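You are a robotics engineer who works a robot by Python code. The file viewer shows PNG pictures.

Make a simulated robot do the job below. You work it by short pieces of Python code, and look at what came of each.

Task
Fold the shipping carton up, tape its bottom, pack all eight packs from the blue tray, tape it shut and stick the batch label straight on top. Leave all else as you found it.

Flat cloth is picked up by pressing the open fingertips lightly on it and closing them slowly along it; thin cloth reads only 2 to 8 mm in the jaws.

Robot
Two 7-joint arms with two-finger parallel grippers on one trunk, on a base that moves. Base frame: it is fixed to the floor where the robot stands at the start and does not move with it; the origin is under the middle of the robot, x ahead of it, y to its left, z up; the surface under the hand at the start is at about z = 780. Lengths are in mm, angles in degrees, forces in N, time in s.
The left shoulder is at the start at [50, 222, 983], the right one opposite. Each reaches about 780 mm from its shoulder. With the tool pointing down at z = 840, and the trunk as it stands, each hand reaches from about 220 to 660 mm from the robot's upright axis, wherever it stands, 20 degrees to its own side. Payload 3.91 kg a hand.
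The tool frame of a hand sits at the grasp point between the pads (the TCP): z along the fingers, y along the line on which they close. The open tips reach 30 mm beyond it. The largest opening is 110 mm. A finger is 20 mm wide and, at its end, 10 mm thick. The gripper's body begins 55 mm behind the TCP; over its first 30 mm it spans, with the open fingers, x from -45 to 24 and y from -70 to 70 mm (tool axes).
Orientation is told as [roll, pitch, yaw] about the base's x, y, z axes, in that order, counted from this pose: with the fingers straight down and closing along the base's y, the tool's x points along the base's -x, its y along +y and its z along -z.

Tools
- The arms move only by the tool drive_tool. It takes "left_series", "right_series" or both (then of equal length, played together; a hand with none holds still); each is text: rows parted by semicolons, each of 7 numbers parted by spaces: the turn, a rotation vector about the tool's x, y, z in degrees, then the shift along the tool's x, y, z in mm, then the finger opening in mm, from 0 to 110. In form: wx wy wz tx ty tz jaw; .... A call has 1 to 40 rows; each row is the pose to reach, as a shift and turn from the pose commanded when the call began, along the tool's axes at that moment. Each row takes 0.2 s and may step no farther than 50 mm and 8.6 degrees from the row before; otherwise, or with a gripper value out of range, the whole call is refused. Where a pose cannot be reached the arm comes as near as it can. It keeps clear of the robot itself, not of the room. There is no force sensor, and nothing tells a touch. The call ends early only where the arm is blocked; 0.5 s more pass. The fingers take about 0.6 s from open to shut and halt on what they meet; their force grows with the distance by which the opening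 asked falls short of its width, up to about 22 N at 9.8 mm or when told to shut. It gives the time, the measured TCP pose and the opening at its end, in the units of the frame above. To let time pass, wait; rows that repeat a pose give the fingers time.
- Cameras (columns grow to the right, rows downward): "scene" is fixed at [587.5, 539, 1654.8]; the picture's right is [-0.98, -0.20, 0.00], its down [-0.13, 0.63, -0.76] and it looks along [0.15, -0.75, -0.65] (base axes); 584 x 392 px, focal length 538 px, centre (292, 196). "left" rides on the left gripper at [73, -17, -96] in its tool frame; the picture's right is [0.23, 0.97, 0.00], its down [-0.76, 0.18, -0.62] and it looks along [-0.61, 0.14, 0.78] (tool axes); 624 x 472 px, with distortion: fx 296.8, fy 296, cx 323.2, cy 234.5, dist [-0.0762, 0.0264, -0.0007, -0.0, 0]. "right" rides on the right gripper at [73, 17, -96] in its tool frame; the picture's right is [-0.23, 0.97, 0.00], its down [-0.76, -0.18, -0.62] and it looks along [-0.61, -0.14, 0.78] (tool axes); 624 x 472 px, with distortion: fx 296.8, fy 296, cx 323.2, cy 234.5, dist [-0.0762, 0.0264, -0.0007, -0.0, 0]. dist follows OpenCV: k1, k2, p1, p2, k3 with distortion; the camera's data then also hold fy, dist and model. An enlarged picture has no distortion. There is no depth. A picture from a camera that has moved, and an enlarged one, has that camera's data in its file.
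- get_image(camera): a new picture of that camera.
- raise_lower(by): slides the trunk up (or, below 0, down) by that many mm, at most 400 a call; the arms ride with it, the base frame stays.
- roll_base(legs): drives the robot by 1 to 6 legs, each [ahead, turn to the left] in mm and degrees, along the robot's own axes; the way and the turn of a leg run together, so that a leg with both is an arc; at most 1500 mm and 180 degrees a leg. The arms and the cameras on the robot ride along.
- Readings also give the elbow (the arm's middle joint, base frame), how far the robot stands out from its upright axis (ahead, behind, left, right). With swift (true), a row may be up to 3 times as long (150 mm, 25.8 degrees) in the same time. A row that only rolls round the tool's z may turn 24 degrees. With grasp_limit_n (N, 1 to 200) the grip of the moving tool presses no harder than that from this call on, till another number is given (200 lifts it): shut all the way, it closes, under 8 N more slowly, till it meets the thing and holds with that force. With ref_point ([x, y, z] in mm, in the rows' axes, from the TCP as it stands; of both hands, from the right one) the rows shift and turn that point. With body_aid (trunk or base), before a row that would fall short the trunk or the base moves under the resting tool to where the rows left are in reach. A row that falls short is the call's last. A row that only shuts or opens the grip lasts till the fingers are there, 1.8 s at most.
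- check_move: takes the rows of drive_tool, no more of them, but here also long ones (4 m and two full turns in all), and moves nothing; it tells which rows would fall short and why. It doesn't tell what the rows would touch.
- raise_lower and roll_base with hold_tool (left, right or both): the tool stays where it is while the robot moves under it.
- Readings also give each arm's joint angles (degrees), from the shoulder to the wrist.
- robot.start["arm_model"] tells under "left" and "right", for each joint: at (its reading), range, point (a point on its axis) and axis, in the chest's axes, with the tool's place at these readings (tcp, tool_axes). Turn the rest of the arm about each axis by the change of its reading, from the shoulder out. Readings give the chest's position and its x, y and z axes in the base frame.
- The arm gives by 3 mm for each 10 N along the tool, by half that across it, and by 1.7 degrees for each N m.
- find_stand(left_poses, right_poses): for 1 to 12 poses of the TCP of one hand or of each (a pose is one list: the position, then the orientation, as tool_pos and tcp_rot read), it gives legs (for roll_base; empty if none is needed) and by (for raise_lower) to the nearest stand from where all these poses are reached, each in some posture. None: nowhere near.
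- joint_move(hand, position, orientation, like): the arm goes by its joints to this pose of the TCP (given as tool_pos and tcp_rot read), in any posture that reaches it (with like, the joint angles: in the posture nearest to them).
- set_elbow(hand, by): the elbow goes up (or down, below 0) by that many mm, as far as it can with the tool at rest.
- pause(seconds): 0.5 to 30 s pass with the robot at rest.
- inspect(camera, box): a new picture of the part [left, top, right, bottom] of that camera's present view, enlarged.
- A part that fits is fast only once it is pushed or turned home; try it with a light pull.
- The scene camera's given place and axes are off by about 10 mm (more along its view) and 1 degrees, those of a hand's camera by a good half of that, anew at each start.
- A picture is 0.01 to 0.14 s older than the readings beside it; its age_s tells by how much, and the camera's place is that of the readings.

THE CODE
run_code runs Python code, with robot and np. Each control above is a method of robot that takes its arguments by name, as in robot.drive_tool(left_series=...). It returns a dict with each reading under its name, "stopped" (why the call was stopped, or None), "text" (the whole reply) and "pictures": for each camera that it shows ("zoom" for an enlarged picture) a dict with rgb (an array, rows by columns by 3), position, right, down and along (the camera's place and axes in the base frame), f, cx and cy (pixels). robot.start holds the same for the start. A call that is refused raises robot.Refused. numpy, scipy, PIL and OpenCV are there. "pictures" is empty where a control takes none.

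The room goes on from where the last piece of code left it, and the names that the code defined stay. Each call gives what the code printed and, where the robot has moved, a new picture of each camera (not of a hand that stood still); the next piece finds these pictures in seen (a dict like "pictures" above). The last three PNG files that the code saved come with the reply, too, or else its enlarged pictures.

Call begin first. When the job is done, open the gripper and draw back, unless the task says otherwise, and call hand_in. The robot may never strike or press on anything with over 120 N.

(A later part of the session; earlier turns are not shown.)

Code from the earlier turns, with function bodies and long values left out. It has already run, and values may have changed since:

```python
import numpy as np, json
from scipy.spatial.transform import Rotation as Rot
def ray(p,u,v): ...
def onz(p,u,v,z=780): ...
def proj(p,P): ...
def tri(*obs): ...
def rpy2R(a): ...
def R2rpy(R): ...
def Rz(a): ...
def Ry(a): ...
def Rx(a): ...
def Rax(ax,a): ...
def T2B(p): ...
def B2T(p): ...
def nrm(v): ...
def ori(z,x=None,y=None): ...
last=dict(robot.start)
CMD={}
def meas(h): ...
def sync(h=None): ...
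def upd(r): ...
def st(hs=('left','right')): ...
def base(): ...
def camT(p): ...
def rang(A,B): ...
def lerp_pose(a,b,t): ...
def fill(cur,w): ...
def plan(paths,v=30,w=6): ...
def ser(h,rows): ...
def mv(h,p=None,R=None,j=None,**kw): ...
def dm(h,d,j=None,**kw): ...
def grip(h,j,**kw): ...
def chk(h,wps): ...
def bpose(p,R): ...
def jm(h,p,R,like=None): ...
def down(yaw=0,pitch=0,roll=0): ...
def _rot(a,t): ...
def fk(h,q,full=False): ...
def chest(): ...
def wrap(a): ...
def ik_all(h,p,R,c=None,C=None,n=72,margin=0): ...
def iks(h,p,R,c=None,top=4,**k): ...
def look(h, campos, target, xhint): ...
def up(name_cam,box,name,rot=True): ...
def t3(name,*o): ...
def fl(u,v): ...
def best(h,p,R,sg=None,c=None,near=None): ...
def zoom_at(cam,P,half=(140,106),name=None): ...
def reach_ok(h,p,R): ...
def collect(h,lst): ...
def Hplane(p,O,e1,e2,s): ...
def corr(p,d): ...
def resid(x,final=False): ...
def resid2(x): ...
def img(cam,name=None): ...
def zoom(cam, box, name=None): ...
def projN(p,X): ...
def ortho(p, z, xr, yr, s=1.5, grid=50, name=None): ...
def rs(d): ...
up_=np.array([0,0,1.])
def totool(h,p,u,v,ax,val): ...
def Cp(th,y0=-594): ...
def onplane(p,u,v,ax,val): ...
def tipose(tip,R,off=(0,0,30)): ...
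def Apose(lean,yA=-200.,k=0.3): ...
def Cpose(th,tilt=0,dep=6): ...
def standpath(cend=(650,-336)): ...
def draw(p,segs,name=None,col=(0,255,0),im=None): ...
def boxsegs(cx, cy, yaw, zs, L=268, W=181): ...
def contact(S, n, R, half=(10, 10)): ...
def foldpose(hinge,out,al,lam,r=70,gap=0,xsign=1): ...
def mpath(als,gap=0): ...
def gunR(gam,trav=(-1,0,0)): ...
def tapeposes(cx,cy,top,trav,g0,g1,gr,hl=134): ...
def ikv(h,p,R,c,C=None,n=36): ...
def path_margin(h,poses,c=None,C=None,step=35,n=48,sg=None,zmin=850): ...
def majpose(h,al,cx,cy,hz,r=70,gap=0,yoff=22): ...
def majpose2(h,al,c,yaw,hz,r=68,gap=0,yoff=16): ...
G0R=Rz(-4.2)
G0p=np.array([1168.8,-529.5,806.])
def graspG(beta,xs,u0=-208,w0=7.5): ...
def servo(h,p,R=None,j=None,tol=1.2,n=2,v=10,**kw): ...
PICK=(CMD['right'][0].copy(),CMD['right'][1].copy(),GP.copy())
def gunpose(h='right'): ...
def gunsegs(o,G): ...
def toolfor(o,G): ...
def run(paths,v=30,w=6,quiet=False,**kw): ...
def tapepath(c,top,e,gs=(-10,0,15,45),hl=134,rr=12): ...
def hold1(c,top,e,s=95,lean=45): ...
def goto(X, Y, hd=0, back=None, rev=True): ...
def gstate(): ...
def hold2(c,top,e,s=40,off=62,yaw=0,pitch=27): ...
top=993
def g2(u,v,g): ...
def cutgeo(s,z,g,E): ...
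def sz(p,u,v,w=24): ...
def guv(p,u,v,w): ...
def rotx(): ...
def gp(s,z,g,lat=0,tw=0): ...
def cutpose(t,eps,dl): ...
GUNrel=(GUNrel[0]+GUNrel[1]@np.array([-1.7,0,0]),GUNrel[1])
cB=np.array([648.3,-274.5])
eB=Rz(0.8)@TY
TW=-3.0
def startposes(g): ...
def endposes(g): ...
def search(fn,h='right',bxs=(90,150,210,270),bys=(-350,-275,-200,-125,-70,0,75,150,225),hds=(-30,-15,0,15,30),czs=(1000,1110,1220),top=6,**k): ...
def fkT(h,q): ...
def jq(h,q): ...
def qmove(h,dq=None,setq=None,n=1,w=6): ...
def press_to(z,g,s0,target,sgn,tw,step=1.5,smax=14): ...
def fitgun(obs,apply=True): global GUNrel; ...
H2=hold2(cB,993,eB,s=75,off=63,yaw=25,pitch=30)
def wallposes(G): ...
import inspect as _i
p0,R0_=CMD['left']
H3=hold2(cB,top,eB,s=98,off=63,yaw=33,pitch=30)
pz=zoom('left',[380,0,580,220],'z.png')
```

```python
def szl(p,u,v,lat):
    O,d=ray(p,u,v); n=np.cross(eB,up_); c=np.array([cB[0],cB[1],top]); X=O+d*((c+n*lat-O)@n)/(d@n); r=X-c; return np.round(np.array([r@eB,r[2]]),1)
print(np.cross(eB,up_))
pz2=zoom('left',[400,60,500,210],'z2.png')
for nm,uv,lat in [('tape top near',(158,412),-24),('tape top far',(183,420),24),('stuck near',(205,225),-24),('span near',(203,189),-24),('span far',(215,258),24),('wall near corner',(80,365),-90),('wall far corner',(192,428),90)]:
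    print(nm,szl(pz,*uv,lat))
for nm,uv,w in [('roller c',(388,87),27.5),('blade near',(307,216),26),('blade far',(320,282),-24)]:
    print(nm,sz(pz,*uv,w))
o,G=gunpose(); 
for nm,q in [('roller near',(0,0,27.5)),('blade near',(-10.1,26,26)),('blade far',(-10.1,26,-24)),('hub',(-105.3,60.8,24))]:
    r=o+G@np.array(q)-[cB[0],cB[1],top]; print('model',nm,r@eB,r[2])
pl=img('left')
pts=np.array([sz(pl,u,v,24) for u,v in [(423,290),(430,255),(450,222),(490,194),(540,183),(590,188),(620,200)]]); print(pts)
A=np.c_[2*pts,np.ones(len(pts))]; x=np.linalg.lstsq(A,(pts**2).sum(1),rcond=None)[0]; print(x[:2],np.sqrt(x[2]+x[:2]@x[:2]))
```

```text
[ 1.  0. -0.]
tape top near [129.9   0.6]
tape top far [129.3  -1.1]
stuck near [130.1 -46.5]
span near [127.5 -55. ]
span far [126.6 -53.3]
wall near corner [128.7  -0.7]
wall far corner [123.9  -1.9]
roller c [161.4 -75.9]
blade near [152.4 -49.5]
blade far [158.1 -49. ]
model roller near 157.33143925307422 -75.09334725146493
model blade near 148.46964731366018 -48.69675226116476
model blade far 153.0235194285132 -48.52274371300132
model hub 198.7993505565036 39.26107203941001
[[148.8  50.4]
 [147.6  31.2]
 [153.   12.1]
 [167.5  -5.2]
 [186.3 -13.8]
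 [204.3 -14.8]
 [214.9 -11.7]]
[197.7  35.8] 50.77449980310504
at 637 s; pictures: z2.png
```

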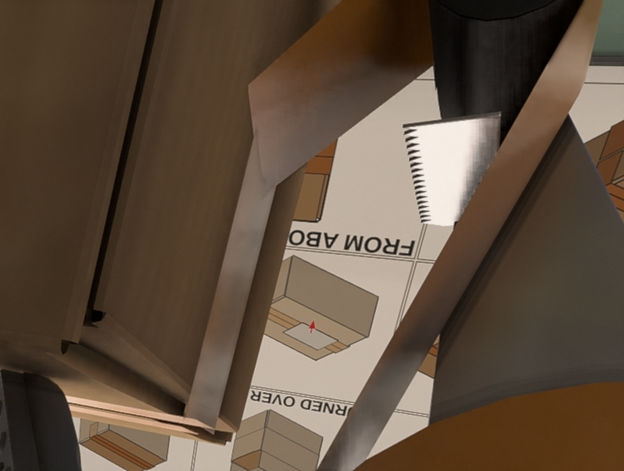

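```python
run({'right':[gp(150,-81,46,0,-3),gp(142,-81,44,0,-3)]},v=4,w=2,quiet=True); gstate()
pz=zoom('left',[370,0,570,220],'z.png')
run({'right':[gp(139,-81,43,0,-3)]},v=3,w=2,quiet=True); gstate()
pz=zoom('left',[370,0,570,220],'z2.png')
```

```text
roller s 143.1 z -81.4 lat -0.2 gam 44.2 rot [-0.3  0.  -0.1] err [-0.   1.9 -1. ] w 22.0 q7 84.9 | L err [-0.2 -1.3  3.9]
roller s 142.3 z -82.3 lat 0.0 gam 43.0 rot [-0.   0.   0.2] err [-0.4  3.3 -1.3] w 22.0 q7 85.9 | L err [-0.4 -0.9  3.9]
at 641 s; pictures: scene, right, z.png, z2.png
```

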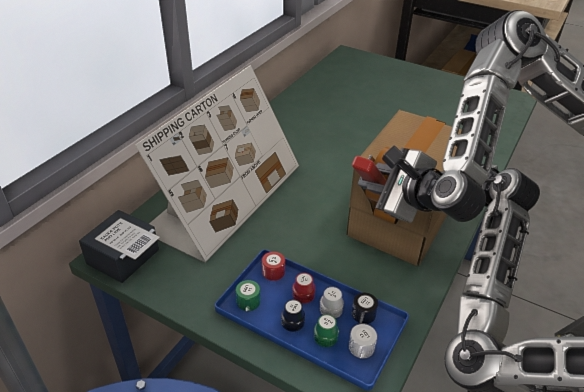

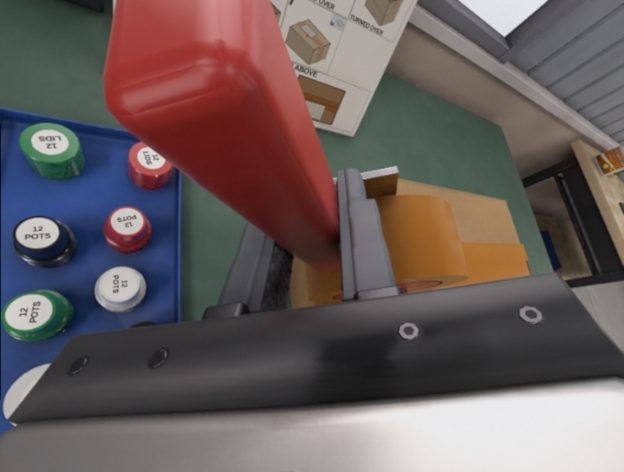

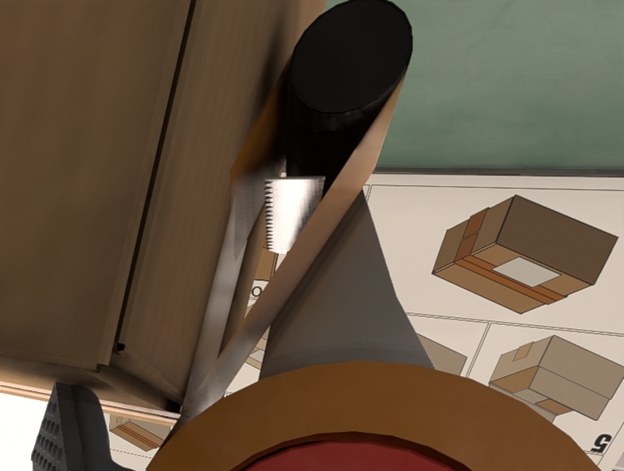

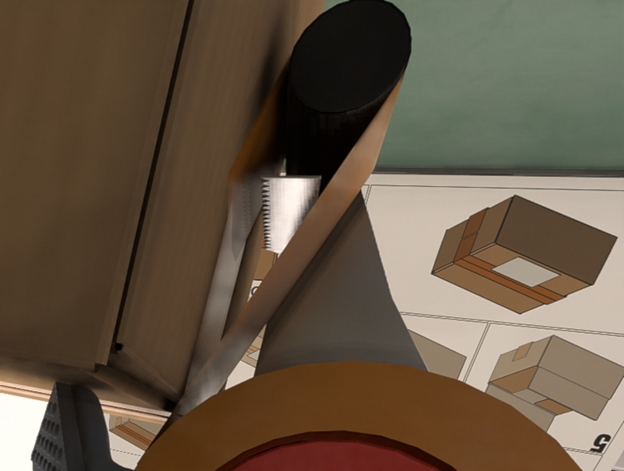

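```python
for nm,uv,lat in [('span near',(230,178),-24),('span far',(238,256),24),('wall near corner',(108,366),-90),('flap end near',(150,420),-24)]:
    print(nm,szl(pz,*uv,lat))
for nm,uv,w in [('roller c',(350,56),27.5),('roller left',(289,80),27.5),('blade near',(262,177),26),('blade far',(266,250),-24)]:
    print(nm,sz(pz,*uv,w))
pl=img('left','l.png')
pts=np.array([sz(pz,u,v,24) for u,v in [(138,468),(167,428),(232,378),(315,360),(430,375),(545,440)]]); print(pts)
A=np.c_[2*pts,np.ones(len(pts))]; x=np.linalg.lstsq(A,(pts**2).sum(1),rcond=None)[0]; print(x[:2],np.sqrt(x[2]+x[:2]@x[:2]))
o,G=gunpose(); 
for nm,q in [('roller near',(0,0,27.5)),('blade near',(-10.1,26,26)),('blade far',(-10.1,26,-24)),('hub',(-105.3,60.8,24))]:
    r=o+G@np.array(q)-[cB[0],cB[1],top]; print('model',nm,r@eB,r[2])
pz2=zoom('left',[390,130,470,230],'z2.png')
```

```text
span near [129.1 -58.6]
span far [127.8 -55. ]
wall near corner [130.9  -2.2]
flap end near [124.    2.6]
roller c [148.9 -83.4]
roller left [137.6 -78.6]
blade near [136.8 -58. ]
blade far [135.7 -57.3]
[[124.1  15.5]
 [128.9   3.8]
 [141.4 -11.3]
 [158.5 -18.4]
 [181.7 -18.7]
 [204.9  -9. ]]
[172.   29.8] 50.361655424069404
model roller near 143.62035852329475 -82.25634586675903
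model blade near 131.43997978892057 -57.135432897357646
model blade far 129.00457547974565 -57.15071354340455
model hub 170.79054845424628 36.213434114614756
at 641 s; pictures: l.png, z2.png
```

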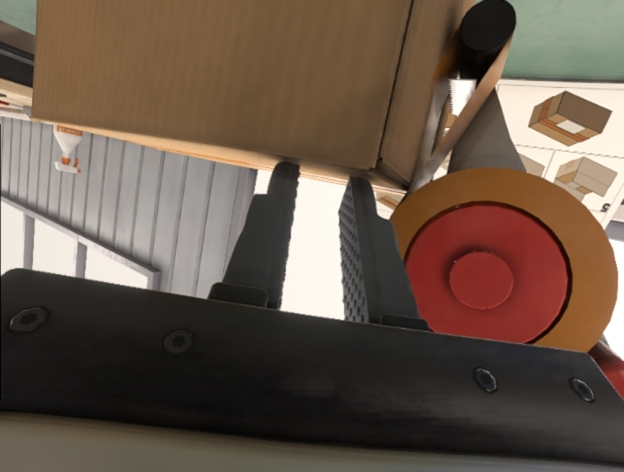

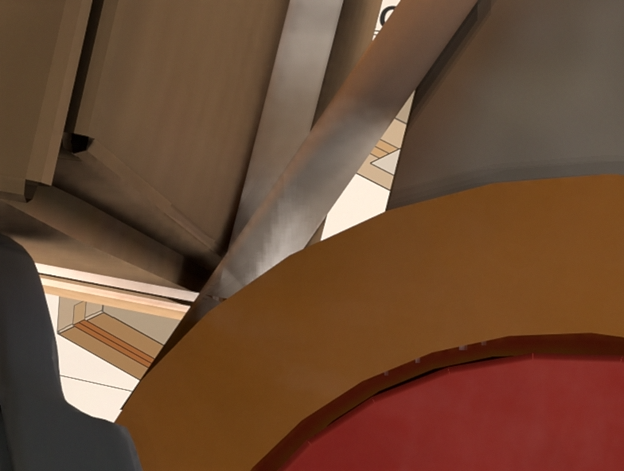

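```python
run({'right':[gp(138,-80,45.5,0,-3)]},v=3,w=1.5,quiet=True); gstate()
pz=zoom('left',[370,0,570,220],'z.png')
run({'right':[gp(135.5,-79.5,46.5,0,-3)]},v=3,w=1.5,quiet=True); gstate()
pz=zoom('left',[370,0,570,220],'z2.png')
```

```text
roller s 138.6 z -80.3 lat -0.6 gam 45.5 rot [-0.1  0.2 -0.1] err [ 0.3  0.8 -0.4] w 22.0 q7 84.1 | L err [-0.3 -1.2  3.9]
roller s 138.6 z -80.4 lat 0.6 gam 46.3 rot [ 0.1 -0.2  0. ] err [ 0.   2.7 -0.5] w 22.0 q7 83.9 | L err [-0.3 -0.9  3.8]
at 642 s; pictures: scene, right, z.png, z2.png
```

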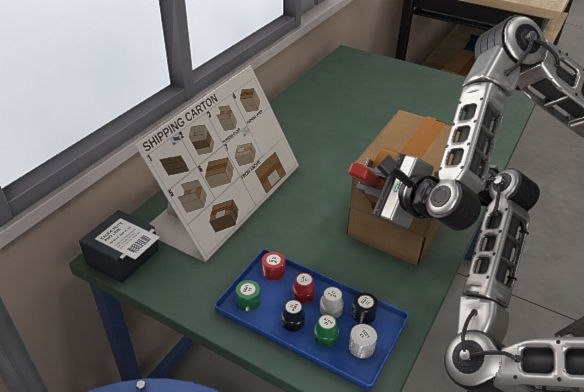

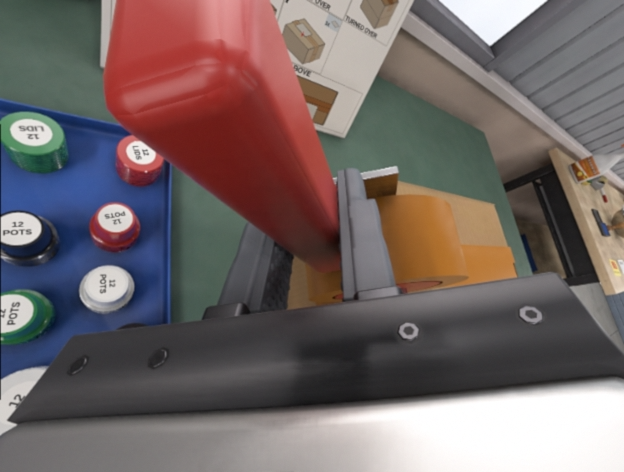

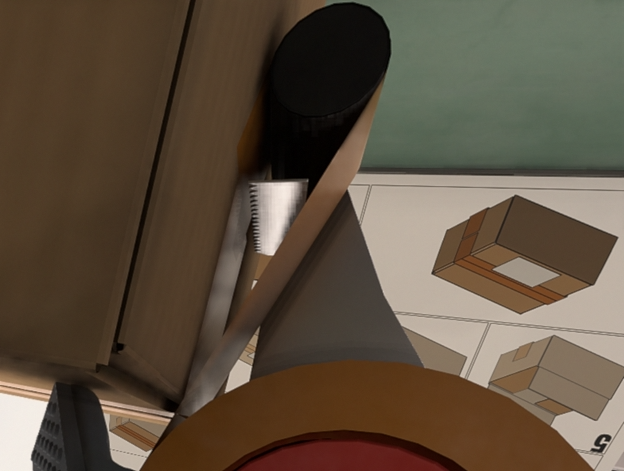

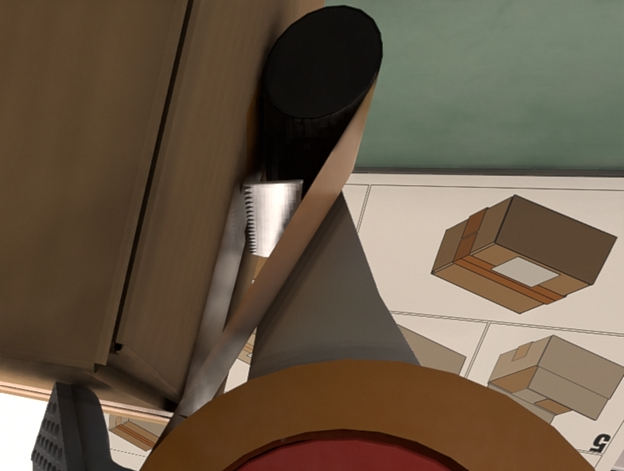

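```python
run({'right':[gp(146,-76,50,0,-3),gp(165,-60,52,0,-3)]},v=5,w=2,quiet=True); gstate()
pz=zoom('left',[370,0,570,220],'z.png')
ps=zoom('scene',[330,100,470,270],'z2.png')
```

```text
roller s 166.1 z -61.6 lat -0.7 gam 51.7 rot [ 0.2  0.1 -0. ] err [-0.5  0.4 -1. ] w 22.0 q7 75.6 | L err [-0.2 -1.2  3.9]
at 645 s; pictures: scene, right, z.png, z2.png
```

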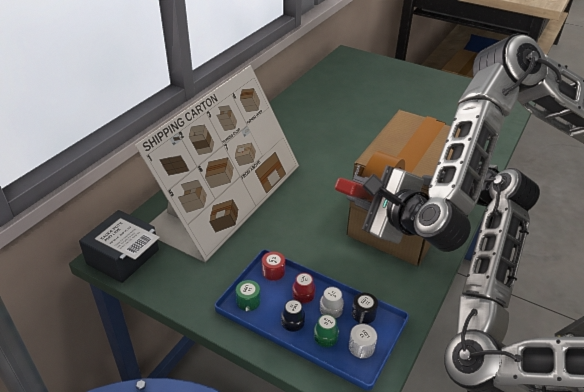

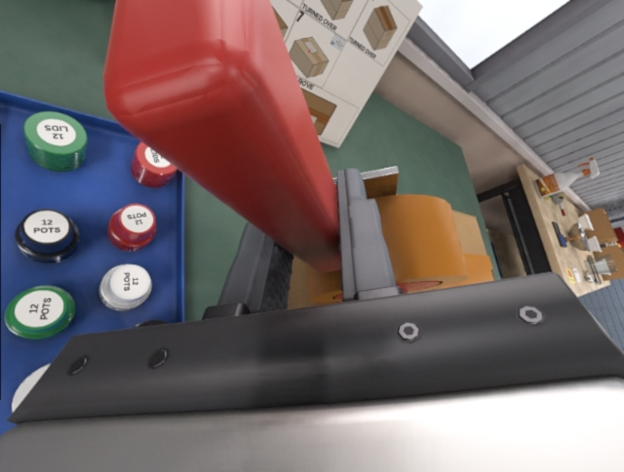

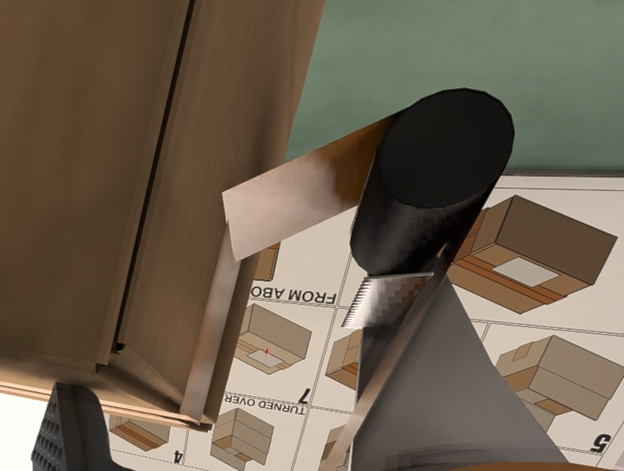

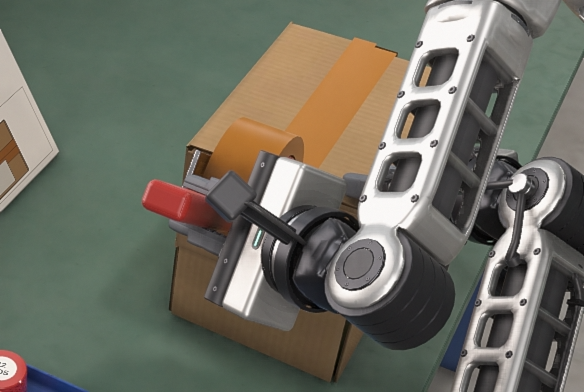

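```python
AN=np.array([cB[0],cB[1],top])+eB*124.5+up_*(-55.5)
NW=Rz(TW)@eB
def twcut(tau,L,W,db,g=43.3):
    t=Rz(tau)@NW; G=gunR(g,t); o=AN-up_*L+t*(12+db)-G[:,2]*W
    return o,G
def gunpts(o,G):
    P_=[];a=np.linspace(0,2*np.pi,37)
    for cu,cv,r,ws in [(0,0,12,(-26,27.5)),(-99.5,58.5,52,(-28,24)),(-99.5,58.5,14,(38,))]:
        for w in ws: P_+= [o+G@np.array([cu+r*np.cos(t),cv+r*np.sin(t),w]) for t in a]
    P_+=[o+G@np.array([-10.1,26,w]) for w in (-24,26)]
    return np.array(P_)
def wallclr(o,G):
    P_=gunpts(o,G); d=(P_-AN)@NW; z=P_[:,2]-top-2
    return np.min(np.where(z<0,d,np.hypot(np.maximum(d,0),z)))
for tau in (45,60,75):
    for L,W,db in [(75,46,10),(75,46,-10)]:
        o,G=twcut(tau,L,W,db); p,R=toolfor(o,G)
        print(tau,L,W,db,'clr %.1f'%wallclr(o,G),'tcp',p,'z',R[:,2],'wrist',p-R[:,2]*200)
    chk('right',[toolfor(*twcut(tau/2,40,46,25)),toolfor(*twcut(tau,75,46,10)),toolfor(*twcut(tau,75,46,-10))])
print(meas('left')[0], last['left_elbow'] if 'left_elbow' in last else '')
```

```text
45 75 46 10 clr 12.6 tcp [ 581.   -22.4 1034.4] z [ 0.9  0.3 -0.4] wrist [ 409.1  -81.4 1117.8]
45 75 46 -10 clr -1.6 tcp [ 594.6  -37.1 1034.4] z [ 0.9  0.3 -0.4] wrist [ 422.7  -96.  1117.8]
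right hand would fall short: row 2, 3 (row 2: the arm would meet the other arm; short by 53.0 mm and 18.0 degrees; the last pose is in reach with the trunk moved by -100.0 mm; with body_aid the robot looks for a place from which the rows are in reach)
60 75 46 10 clr 16.9 tcp [ 550.2  -43.7 1034.4] z [ 0.8  0.5 -0.4] wrist [ 399.4 -145.2 1117.8]
60 75 46 -10 clr 6.9 tcp [ 567.2  -54.4 1034.4] z [ 0.8  0.5 -0.4] wrist [ 416.3 -155.8 1117.8]
right hand would fall short: row 2, 3 (row 2: the arm would meet the other arm; short by 84.0 mm and 31.0 degrees; the last pose is in reach with the trunk moved by -150.0 mm; with body_aid the robot looks for a place from which the rows are in reach)
75 75 46 10 clr 16.4 tcp [ 526.   -72.3 1034.4] z [ 0.6  0.7 -0.4] wrist [ 406.6 -209.3 1117.8]
75 75 46 -10 clr 11.3 tcp [ 545.1  -78.2 1034.4] z [ 0.6  0.7 -0.4] wrist [ 425.7 -215.2 1117.8]
right hand would fall short: row 1, 2, 3 (row 1: the arm would meet the other arm; short by 14.0 mm and 8.0 degrees; the last pose is in reach with the trunk moved by -200.0 mm; with body_aid the robot looks for a place from which the rows are in reach)
[ 561.8 -164.7 1017.1] [409.1, 45.3, 971.2]
at 645 s; pictures: scene
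```

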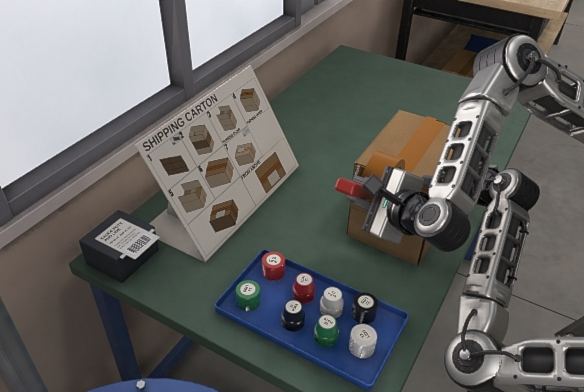

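```python
p0,R0_=CMD['left']
Rl=Rz(-15)@R0_
wp=[(p0+[0,0,22],R0_,20),(np.array([490,-120,1030.]),R0_,20),(np.array([440,20,990.]),R0_,20),(np.array([470,200,980.]),Rl,20)]
r=chk('left',wp)
```

```text
left hand would fall short: row 3, 4 (row 3: joint 4 at its end (1 is at the shoulder); short by 57.0 mm and 0.0 degrees; another posture of the arm reaches the last pose; with body_aid the robot looks for a place from which the rows are in reach)
at 645 s; pictures: scene
```

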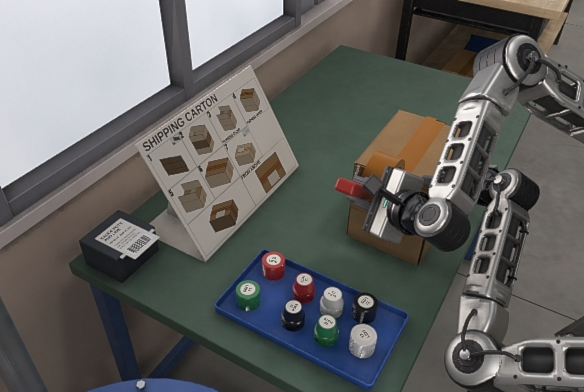

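```python
run({'left':[(p0+[0,0,22],R0_,20),(np.array([495,-125,1030.]),R0_,20)]},v=10)
for wp in ([(np.array([480,-40,960.]),Rz(10)@R0_,20),(np.array([520,80,930.]),Rz(15)@R0_,20),(np.array([530,250,960.]),Rz(15)@R0_,20)],
           [(np.array([440,-90,930.]),R0_,20),(np.array([420,-70,880.]),Ry(15)@R0_,20)]):
    chk('left',wp)
print(B2T(last['right_elbow']),B2T(last['left_elbow']))
p,R=meas('right'); print(p, p-R[:,2]*250, p+R@np.array([80,0,-110]))
```

```text
left p [ 494.7 -124.5 1030.7] err [-0.3  0.5  0.7] aerr 0.2 z [0.73, -0.46, -0.5] x [-0.42, 0.27, -0.87] w 20.5 q [50, -2, -72, 127, 13, -89, 46] elb [360, 202, 957]
every row is in reach
every row is in reach
[ 493.8 -137.1 1288.1] [359.8 201.6 956.7]
[ 643.9   32.  1084.2] [ 440.5  146.2 1174.1] [ 600.9  132.7 1165. ]
at 647 s; pictures: scene, left
```

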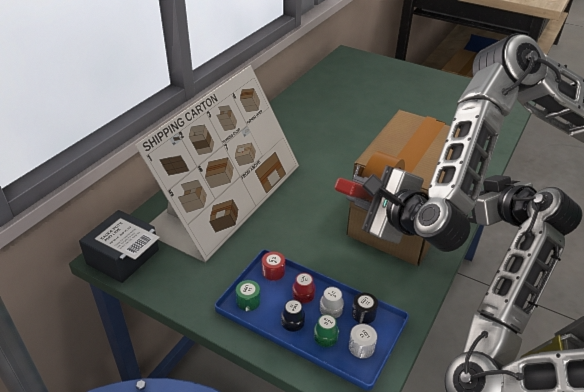

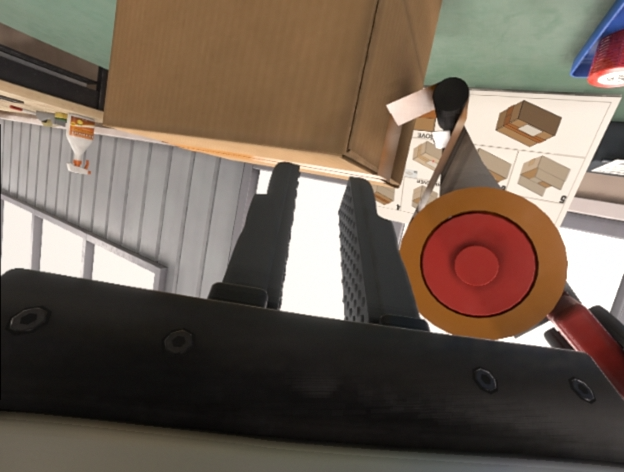

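```python
wp=[(np.array([480,-40,960.]),Rz(10)@R0_,20),(np.array([510,60,930.]),Rz(5)@R0_,20),(np.array([520,110,925.]),Rz(-5)@R0_,20)]
chk('left',wp); run({'left':wp},v=20)
for tau in (50,60,70):
    chk('right',[toolfor(*twcut(tau/2,40,46,25)),toolfor(*twcut(tau,75,46,10)),toolfor(*twcut(tau,75,46,-10))])
```

```text
every row is in reach
left p [518.7 109.6 924.3] err [-1.3 -0.4 -0.7] aerr 0.2 z [0.69, -0.52, -0.5] x [-0.4, 0.3, -0.87] w 20.5 q [50, 56, -74, 129, 38, -33, 29] elb [197, 423, 1032]
every row is in reach
right hand would fall short: row 2, 3 (row 2: joint 4 at its end (1 is at the shoulder); short by 26.0 mm and 10.0 degrees; the last pose is in reach with the trunk moved by -150.0 mm; with body_aid the robot looks for a place from which the rows are in reach)
right hand would fall short: row 2, 3 (row 2: joint 4 at its end (1 is at the shoulder); short by 52.0 mm and 19.0 degrees; the last pose is in reach with the trunk moved by -200.0 mm; with body_aid the robot looks for a place from which the rows are in reach)
at 651 s; pictures: scene, left
```

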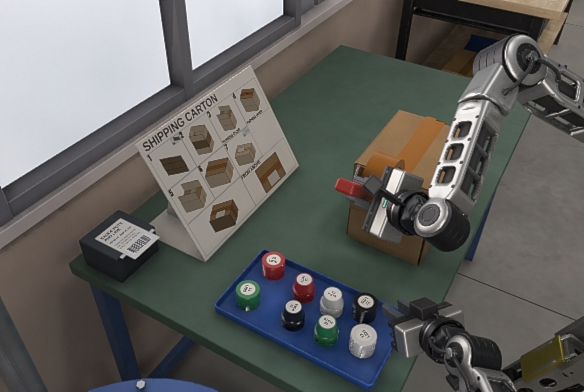

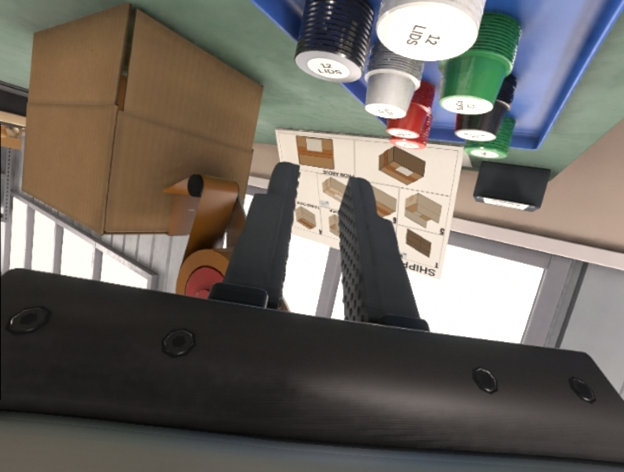

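```python
pz=zoom('left',[90,130,270,265],'z.png')
```

```text
at 651 s; pictures: z.png
```

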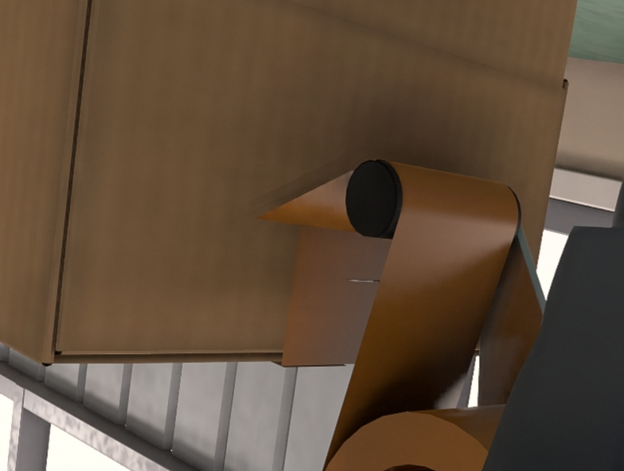

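```python
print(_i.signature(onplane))
c0=np.array([cB[0],cB[1],top]); nl=np.cross(eB,up_)
def onw(p,u,v,s=127):
    O,d=ray(p,u,v); X=O+d*((c0+eB*s-O)@NW)/(d@NW); r=X-c0; return np.round([r@eB,r@nl,r[2]],1)
for nm,uv in [('near top',(50,362)),('near mid',(75,180)),('far bot',(567,84)),('far mid',(549,200)),('strip near top',(282,364)),('strip near end',(299,228)),('span near',(258,217)),('wall bottom',(400,40))]: print(nm,onw(pz,*uv))
o,G=gunpose(); print('model roller near',projN(pz,np.array([o+G[:,2]*27.5,o-G[:,2]*24])))
print(onw(pz,372,198,s=169), o-c0)
```

```text
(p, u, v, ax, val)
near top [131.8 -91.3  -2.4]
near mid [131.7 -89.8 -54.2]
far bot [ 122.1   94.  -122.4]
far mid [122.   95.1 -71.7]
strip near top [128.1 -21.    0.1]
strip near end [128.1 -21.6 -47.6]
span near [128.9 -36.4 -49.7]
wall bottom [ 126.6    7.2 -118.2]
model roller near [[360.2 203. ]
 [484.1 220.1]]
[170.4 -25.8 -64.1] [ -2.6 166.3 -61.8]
at 651 s; pictures: none, as the robot has not moved
```

```python
AN=c0+eB*125.2+nl*(-12)+up_*(-50)
for db in (12,0,-14): print(db,wallclr(*twcut(50,88,58,db)))
seq=[twcut(20,30,50,35,g=48),twcut(38,65,58,22,g=45),twcut(50,88,58,12)]
o,G=gunpose(); prev=(o,G)
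for s_ in seq:
    print('clr',wallclr(*s_))
r=chk('right',[toolfor(*s_) for s_ in seq]+[toolfor(*twcut(50,88,58,-14))])
if 'every row' in r['text']:
    run({'right':[toolfor(*s_) for s_ in seq]},v=10,w=4)
    pz=zoom('left',[90,80,290,265],'z.png'); zoom('scene',[330,140,470,270],'z2.png')
```

```text
12 24.599525196469568
0 16.886073880231084
-14 7.887047344619547
clr 40.591564176593586
clr 29.749742423474093
clr 24.599525196469568
every row is in reach
right p [ 565.7  -15.9 1025.9] err [ 1.   1.9 -1. ] aerr 0.3 z [0.83, 0.37, -0.42] x [-0.05, 0.8, 0.6] w 22.0 q [127, 17, -132, 142, -150, 82, 88] elb [519, -260, 1308]
at 655 s; pictures: scene, right, z.png, z2.png
```

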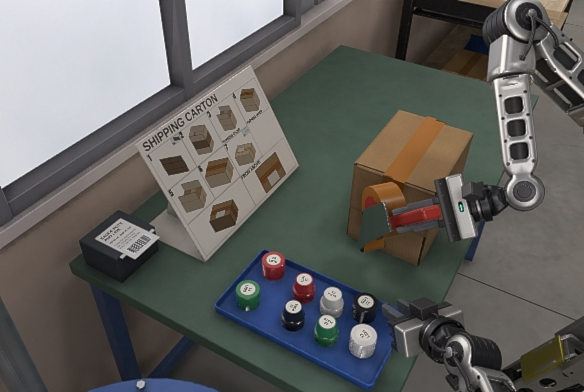

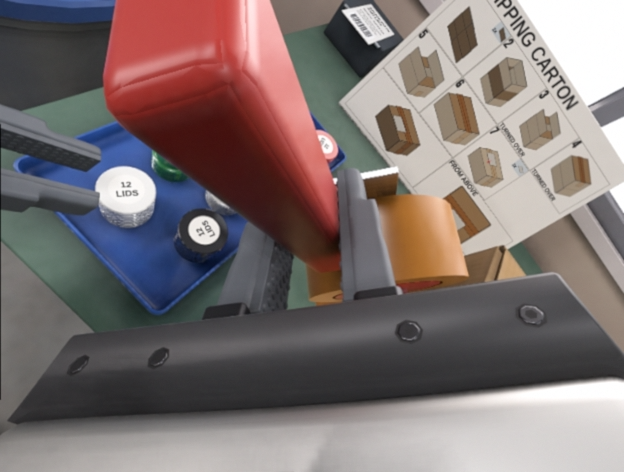

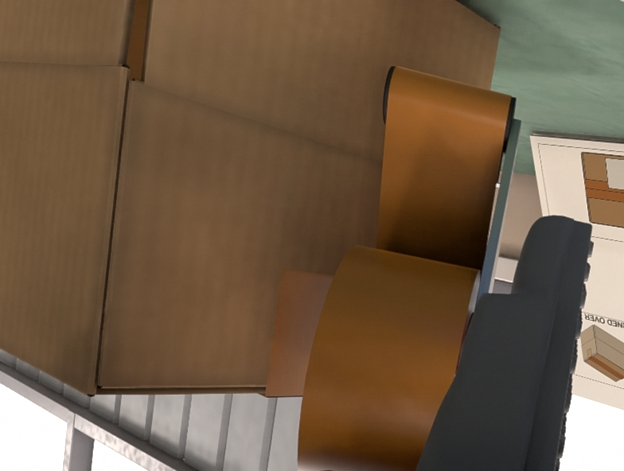

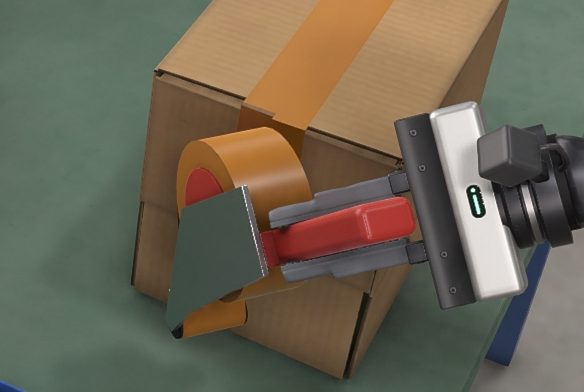

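```python
o,G=twcut(38,65,58,22,g=45)
run({'right':[toolfor(o+NW*25+up_*20,G),gp(200,20,45,0,10)]},v=15,w=4)
print(PICK); print(GUNrel); print([ (j['range']) for j in robot.start['arm_model']['right']['joints']] if 'joints' in robot.start['arm_model']['right'] else robot.start['arm_model']['right'])
```

```text
right p [ 613.4   46.1 1180.4] err [-2.1  2.9 -1. ] aerr 0.3 z [0.89, -0.21, -0.41] x [0.43, 0.68, 0.59] w 22.0 q [136, 1, -113, 99, -104, 99, 69] elb [467, -190, 1350]
(array([ 962.2, -483.8,  813.6]), array([[-0.8,  0.1,  0.6],
       [ 0.1,  1. , -0. ],
       [-0.6,  0. , -0.8]]), array([ 963.5, -481.9,  814.1]))
(array([-166.1,  -30.9,  120.6]), array([[-0.8,  0. , -0.6],
       [ 0. ,  1. , -0. ],
       [ 0.6, -0. , -0.8]]))
{'at': [1.81, 95.85, 12.79, 107.7, 100.21, -102.0, 19.35], 'range': [[-66.0, 170.0], [-23.0, 147.0], [-147.0, 147.0], [2.0, 144.0], [-164.0, 164.0], [-115.0, 115.0], [-172.0, 172.0]], 'point': [[50.0, -157.8, 0.0], [50.0, -222.2, 0.0], [49.7, -311.1, 9.1], [68.4, -517.8, 35.4], [159.3, -506.8, 58.0], [340.0, -443.3, 98.8], [340.0, -443.3, 43.8]], 'axis': [[0.0, -1.0, 0.0], [-0.9995, 0.0, -0.0316], [-0.0032, -0.9948, 0.1019], [-0.252, 0.0995, 0.9626], [0.9229, 0.324, 0.2081], [0.3313, -0.9435, 0.0], [0.0002, 0.0001, -1.0]], 'slides': [False, False, False, False, False, False, False], 'tcp': [340.0, -443.3, -91.2], 'tool_axes': [[-1.0, 0.0, -0.0002], [0.0, 1.0, 0.0001], [0.0002, 0.0001, -1.0]]}
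at 658 s; pictures: scene, right
```

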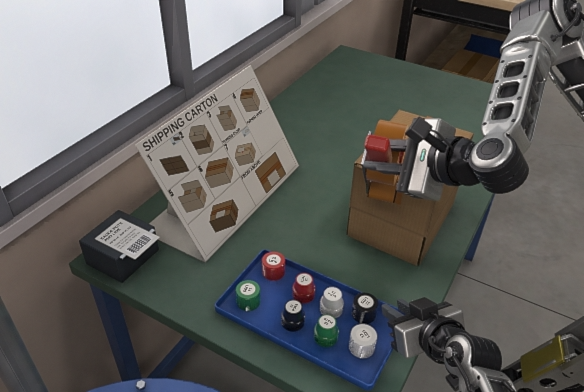

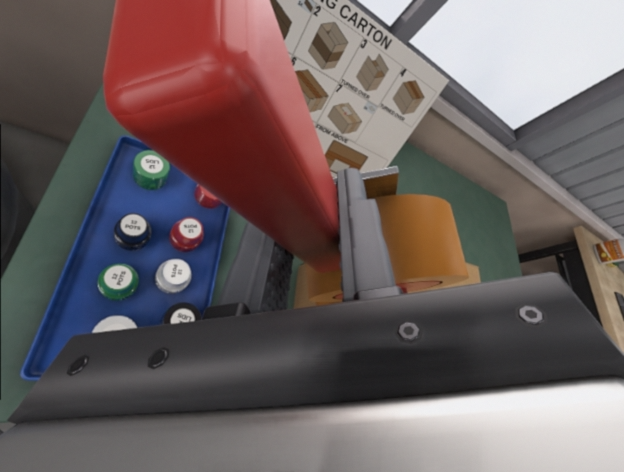

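```python
zoom('scene',[330,95,500,275],'z2.png')
pb,Rb=toolfor(G0p,G0R); print(pb,Rb)
print('tip z',[(pb+Rb@np.array([x,y,30]))[2] for x in (-10,10) for y in (-21,21)], 'cam',(pb+Rb@np.array([96,17,-91]))[2],'body',(pb+Rb@np.array([24,0,-55]))[2])
for c in [(296,-320,1109),(296,-400,1109),(296,-250,1109),(320,-320,1050)]:
    o=ikv('right',pb,Rb,np.array(c,float),np.eye(3),72)
    if o is None: print(c,'none'); continue
    Q,M,E=o
    for sg in (1,-1):
        k=np.where(Q[:,5]*sg>0)[0]
        if len(k): i=k[M[k].argmax()]; print(c,sg,round(M[i]),np.round(Q[i]),np.round(E[i]))
base()
```

```text
[ 967.  -481.2  813.4] [[-0.8  0.1  0.6]
 [ 0.1  1.  -0.1]
 [-0.6 -0.  -0.8]]
tip z [np.float64(794.3147214777958), np.float64(793.7118774325388), np.float64(783.1954635488524), np.float64(782.5926195035953)] cam 835.3982877977662 body 845.7526304962338
(296, -320, 1109) 1 42 [  78.   19.  -97.   55. -122.   52. -125.] [ 628. -620. 1048.]
(296, -320, 1109) -1 42 [ 76.  19. -92.  55.  55. -54.  53.] [ 625. -621. 1038.]
(296, -400, 1109) 1 30 [  76.    7.  -92.   46. -127.   56. -123.] [ 635. -636. 1035.]
(296, -400, 1109) -1 30 [ 76.   7. -92.  46.  53. -56.  57.] [ 635. -636. 1035.]
(296, -250, 1109) 1 41 [  80.   27. -101.   57. -116.   47. -131.] [ 615. -591. 1059.]
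(296, -250, 1109) -1 51 [ 75.  28. -90.  57.  58. -51.  46.] [ 610. -593. 1038.]
(320, -320, 1050) 1 44 [  88.   25. -103.   70. -118.   58. -119.] [ 647. -652. 1036.]
(320, -320, 1050) -1 49 [ 82.  26. -92.  70.  56. -63.  58.] [ 644. -655. 1010.]
base T [149.9 -70.2] hd 18.0 chest [ 153.   -71.2 1144.3] trunk [-386.0, 96.0] out [505.0, 293.0, 521.0, 293.0] t 657.6
at 658 s; pictures: z2.png
```

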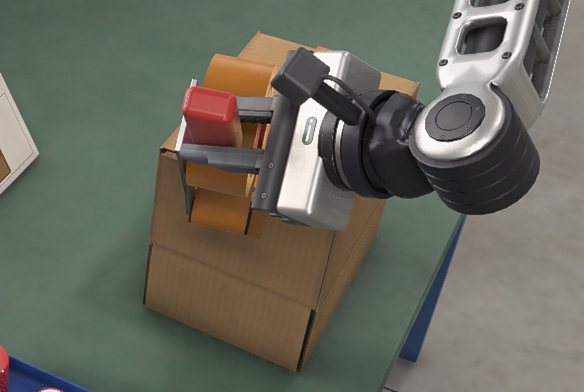

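```python
pL,RL=CMD['left']
wl=[(np.array([540,130,1050.]),RL,20),(np.array([600,230,1170.]),Rz(35)@RL,20)]
wr=[gp(150,90,35,0,10),gp(-100,100,15,0,10)]
print(wr[-1])
chk('left',wl); chk('right',wr)
```

```text
(array([ 638.5, -355.5, 1299.4]), array([[ 0.5,  0.2,  0.8],
       [ 0.3, -0.9,  0. ],
       [ 0.8,  0.2, -0.5]]))
every row is in reach
every row is in reach
at 658 s; pictures: scene
```

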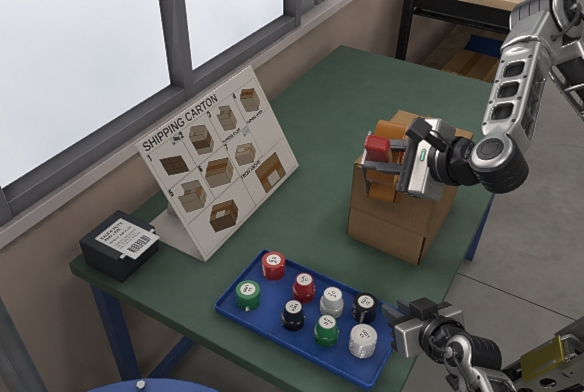

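```python
run({'right':wr},v=25,w=5)
run({'left':wl},v=30,w=5)
base()
```

```text
right p [ 639.7 -353.7 1300.2] err [1.2 1.8 0.8] aerr 0.4 z [0.84, 0.03, -0.54] x [0.51, 0.32, 0.8] w 22.0 q [155, 82, -99, 116, -100, 96, 24] elb [384, -536, 1196]
left p [ 599.   230.3 1170.3] err [-1.   0.3  0.3] aerr 0.2 z [0.86, -0.03, -0.5] x [-0.5, 0.02, -0.86] w 20.5 q [89, 52, -64, 118, 58, -70, 48] elb [253, 429, 1154]
base T [149.9 -70.3] hd 18.0 chest [ 153.8  -70.6 1147.4] trunk [-386.0, 96.0] out [554.0, 293.0, 512.0, 577.0] t 664.6
at 665 s; pictures: scene, right, left
```

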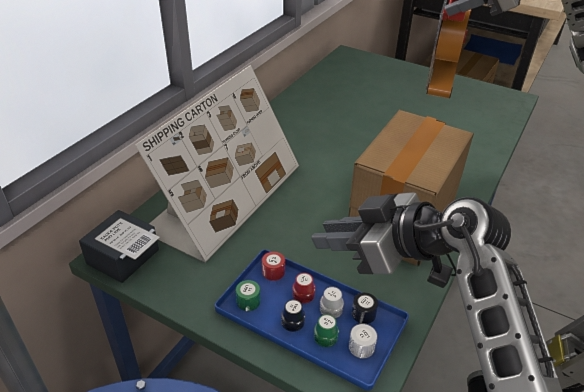

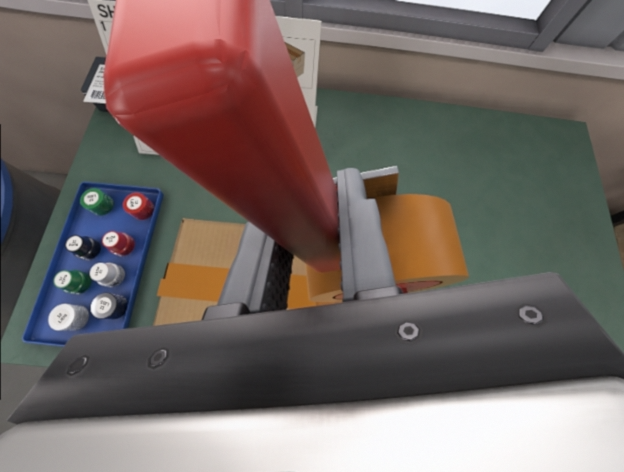

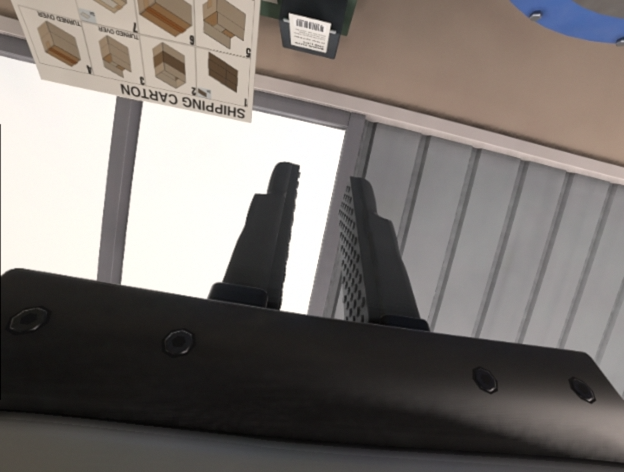

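```python
goto(296,-330,0,back=-20,rev=False); st()
```

```text
[[-183.    0.]
 [   0.  -51.]
 [ 376.    0.]
 [   0.   33.]]
STOPPED: stopped in leg 3: the robot was blocked (the scanner: something stands in the base's way); the commanded pose is now the measured one
base T [ 283.6 -319.4] hd -32.4 chest [ 285.5 -321.7 1147.9] trunk [-390.0, 93.0] out [553.0, 293.0, 512.0, 577.0] t 674.6
!! stopped in leg 3 the robot was blocked (the scanner: something stands in the base's way); the commanded pose is now the measured one
left p [ 802.4 -472.7 1170.3] err [0. 0. 0.] aerr 0.0 z [0.53, -0.68, -0.5] x [-0.31, 0.4, -0.86] w 20.5 q [89, 52, -64, 118, 58, -70, 48] elb [734, -79, 1152]
right p [ 378.8 -875.6 1299.3] err [0. 0. 0.] aerr 0.0 z [0.56, -0.63, -0.54] x [0.56, -0.19, 0.8] w 22.0 q [150, 83, -94, 116, -101, 96, 24] elb [77, -799, 1194]
at 675 s; pictures: scene, right, left
```

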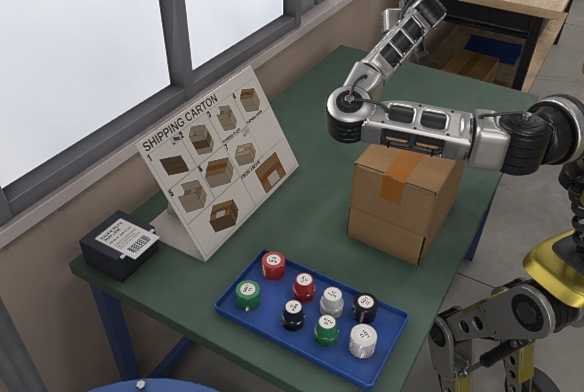

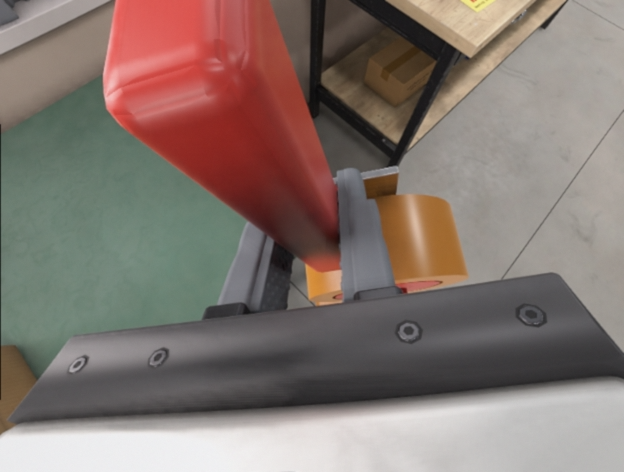

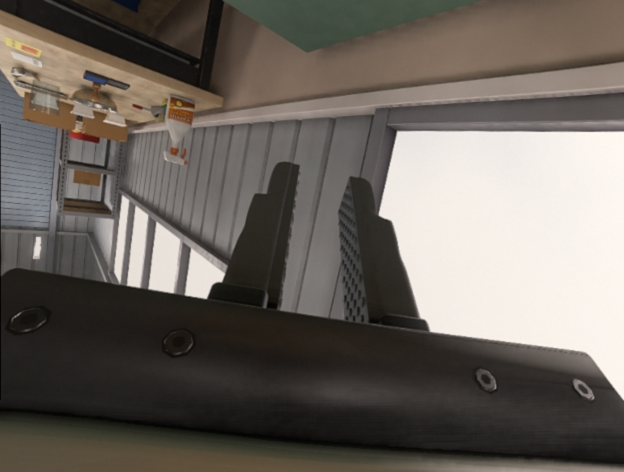

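```python
r=upd(robot.roll_base(legs=[[-40,0],[0,32.4],[40,0]])); sync(); base(); print(r['stopped']); st()
```

```text
base T [ 294.3 -299.1] hd 0.3 chest [ 293.5 -298.2 1146.8] trunk [-390.0, 93.0] out [554.0, 293.0, 512.0, 577.0] t 677.8
None
left p [ 809.8 -150.  1170.9] err [0. 0. 0.] aerr 0.0 z [0.81, -0.29, -0.5] x [-0.47, 0.17, -0.86] w 20.5 q [89, 52, -64, 118, 58, -70, 48] elb [538, 146, 1152]
right p [ 670.4 -716.5 1298.6] err [0. 0. 0.] aerr 0.0 z [0.81, -0.22, -0.54] x [0.58, 0.15, 0.8] w 22.0 q [150, 83, -94, 116, -101, 96, 24] elb [373, -814, 1195]
at 678 s; pictures: scene, right, left
```

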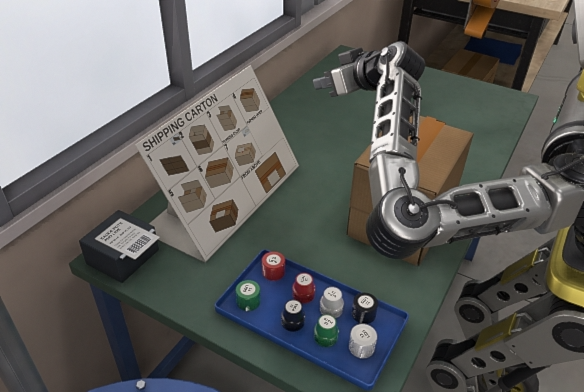

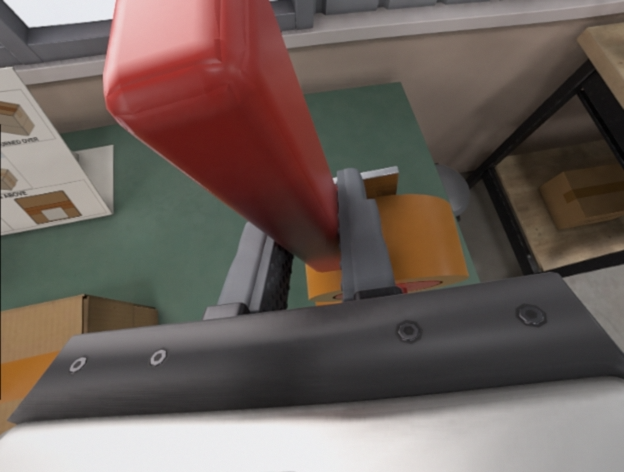

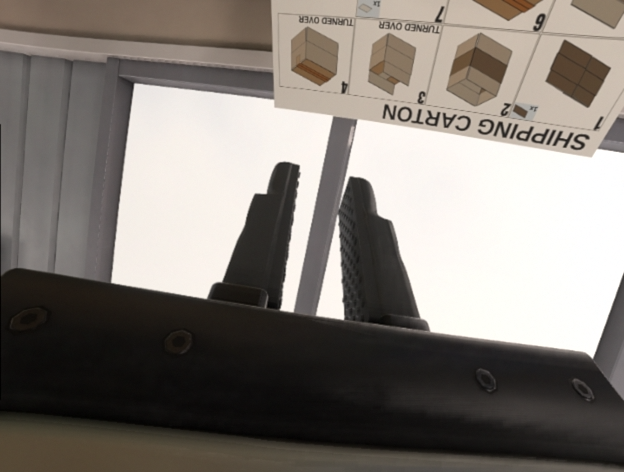

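```python
R1=CMD['right'][1]; P1=np.array([760,-680,1200.])
run({'right':[(P1,R1)]},v=25,quiet=True)
q0=last['right_joint angles'][6]
run({'right':[(P1,R1@Rz(-15))]},w=5,quiet=True); q1=last['right_joint angles'][6]; print(q0,q1)
sg=-1 if q1<q0 else 1
print('sg',sg, np.degrees(Rot.from_matrix(R1.T@Rb).as_rotvec()))
st('right')
```

```text
38.6 23.8
sg -1 [  32.9   15.5 -167.3]
right p [ 758.7 -680.2 1202.8] err [-1.3 -0.2  2.8] aerr 0.2 z [0.81, -0.23, -0.54] x [0.58, 0.39, 0.71] w 22.0 q [132, 79, -102, 120, -116, 79, 24] elb [401, -811, 1191]
at 681 s; pictures: scene, right
```

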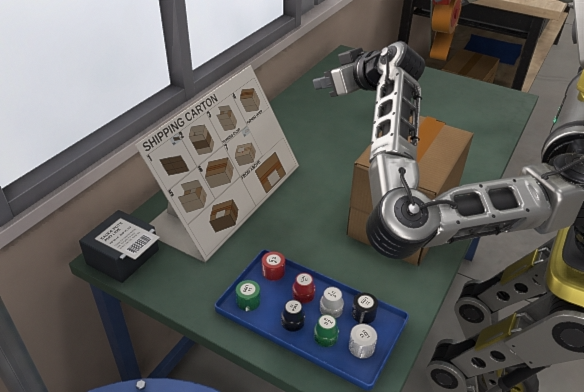

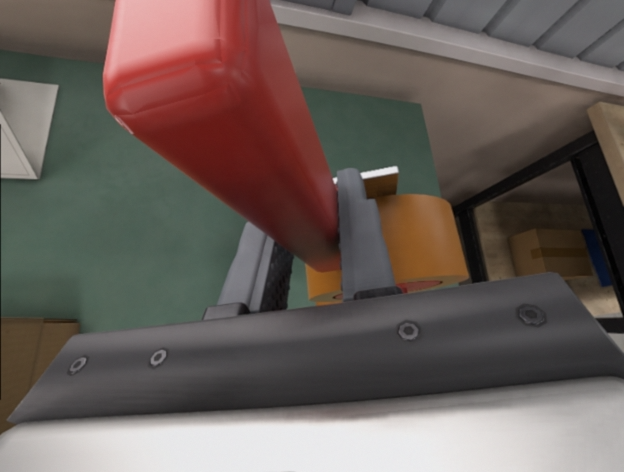

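```python
run({'right':[(P1,R1@Rz(-80)),(P1,R1@Rz(-140))]},w=5)
wp=[(np.array([860,-600,1050.]),Rb),(pb+[0,0,50],Rb)]
r=chk('right',wp)
if 'every row' in r['text']: run({'right':wp},v=20,w=4)
zoom('scene',[270,30,430,150],'z.png')
```

```text
right p [ 758.2 -679.6 1200.8] err [-1.8  0.4  0.8] aerr 0.3 z [0.81, -0.23, -0.54] x [-0.37, 0.51, -0.78] w 22.0 q [138, 80, -109, 121, -116, 78, -101] elb [396, -812, 1200]
every row is in reach
right p [ 964.7 -481.   864.4] err [-2.4  0.2  1. ] aerr 0.5 z [0.55, -0.06, -0.83] x [-0.83, 0.06, -0.56] w 22.0 q [89, 19, -118, 57, -106, 44, -122] elb [630, -602, 1136]
at 692 s; pictures: scene, right, z.png
```

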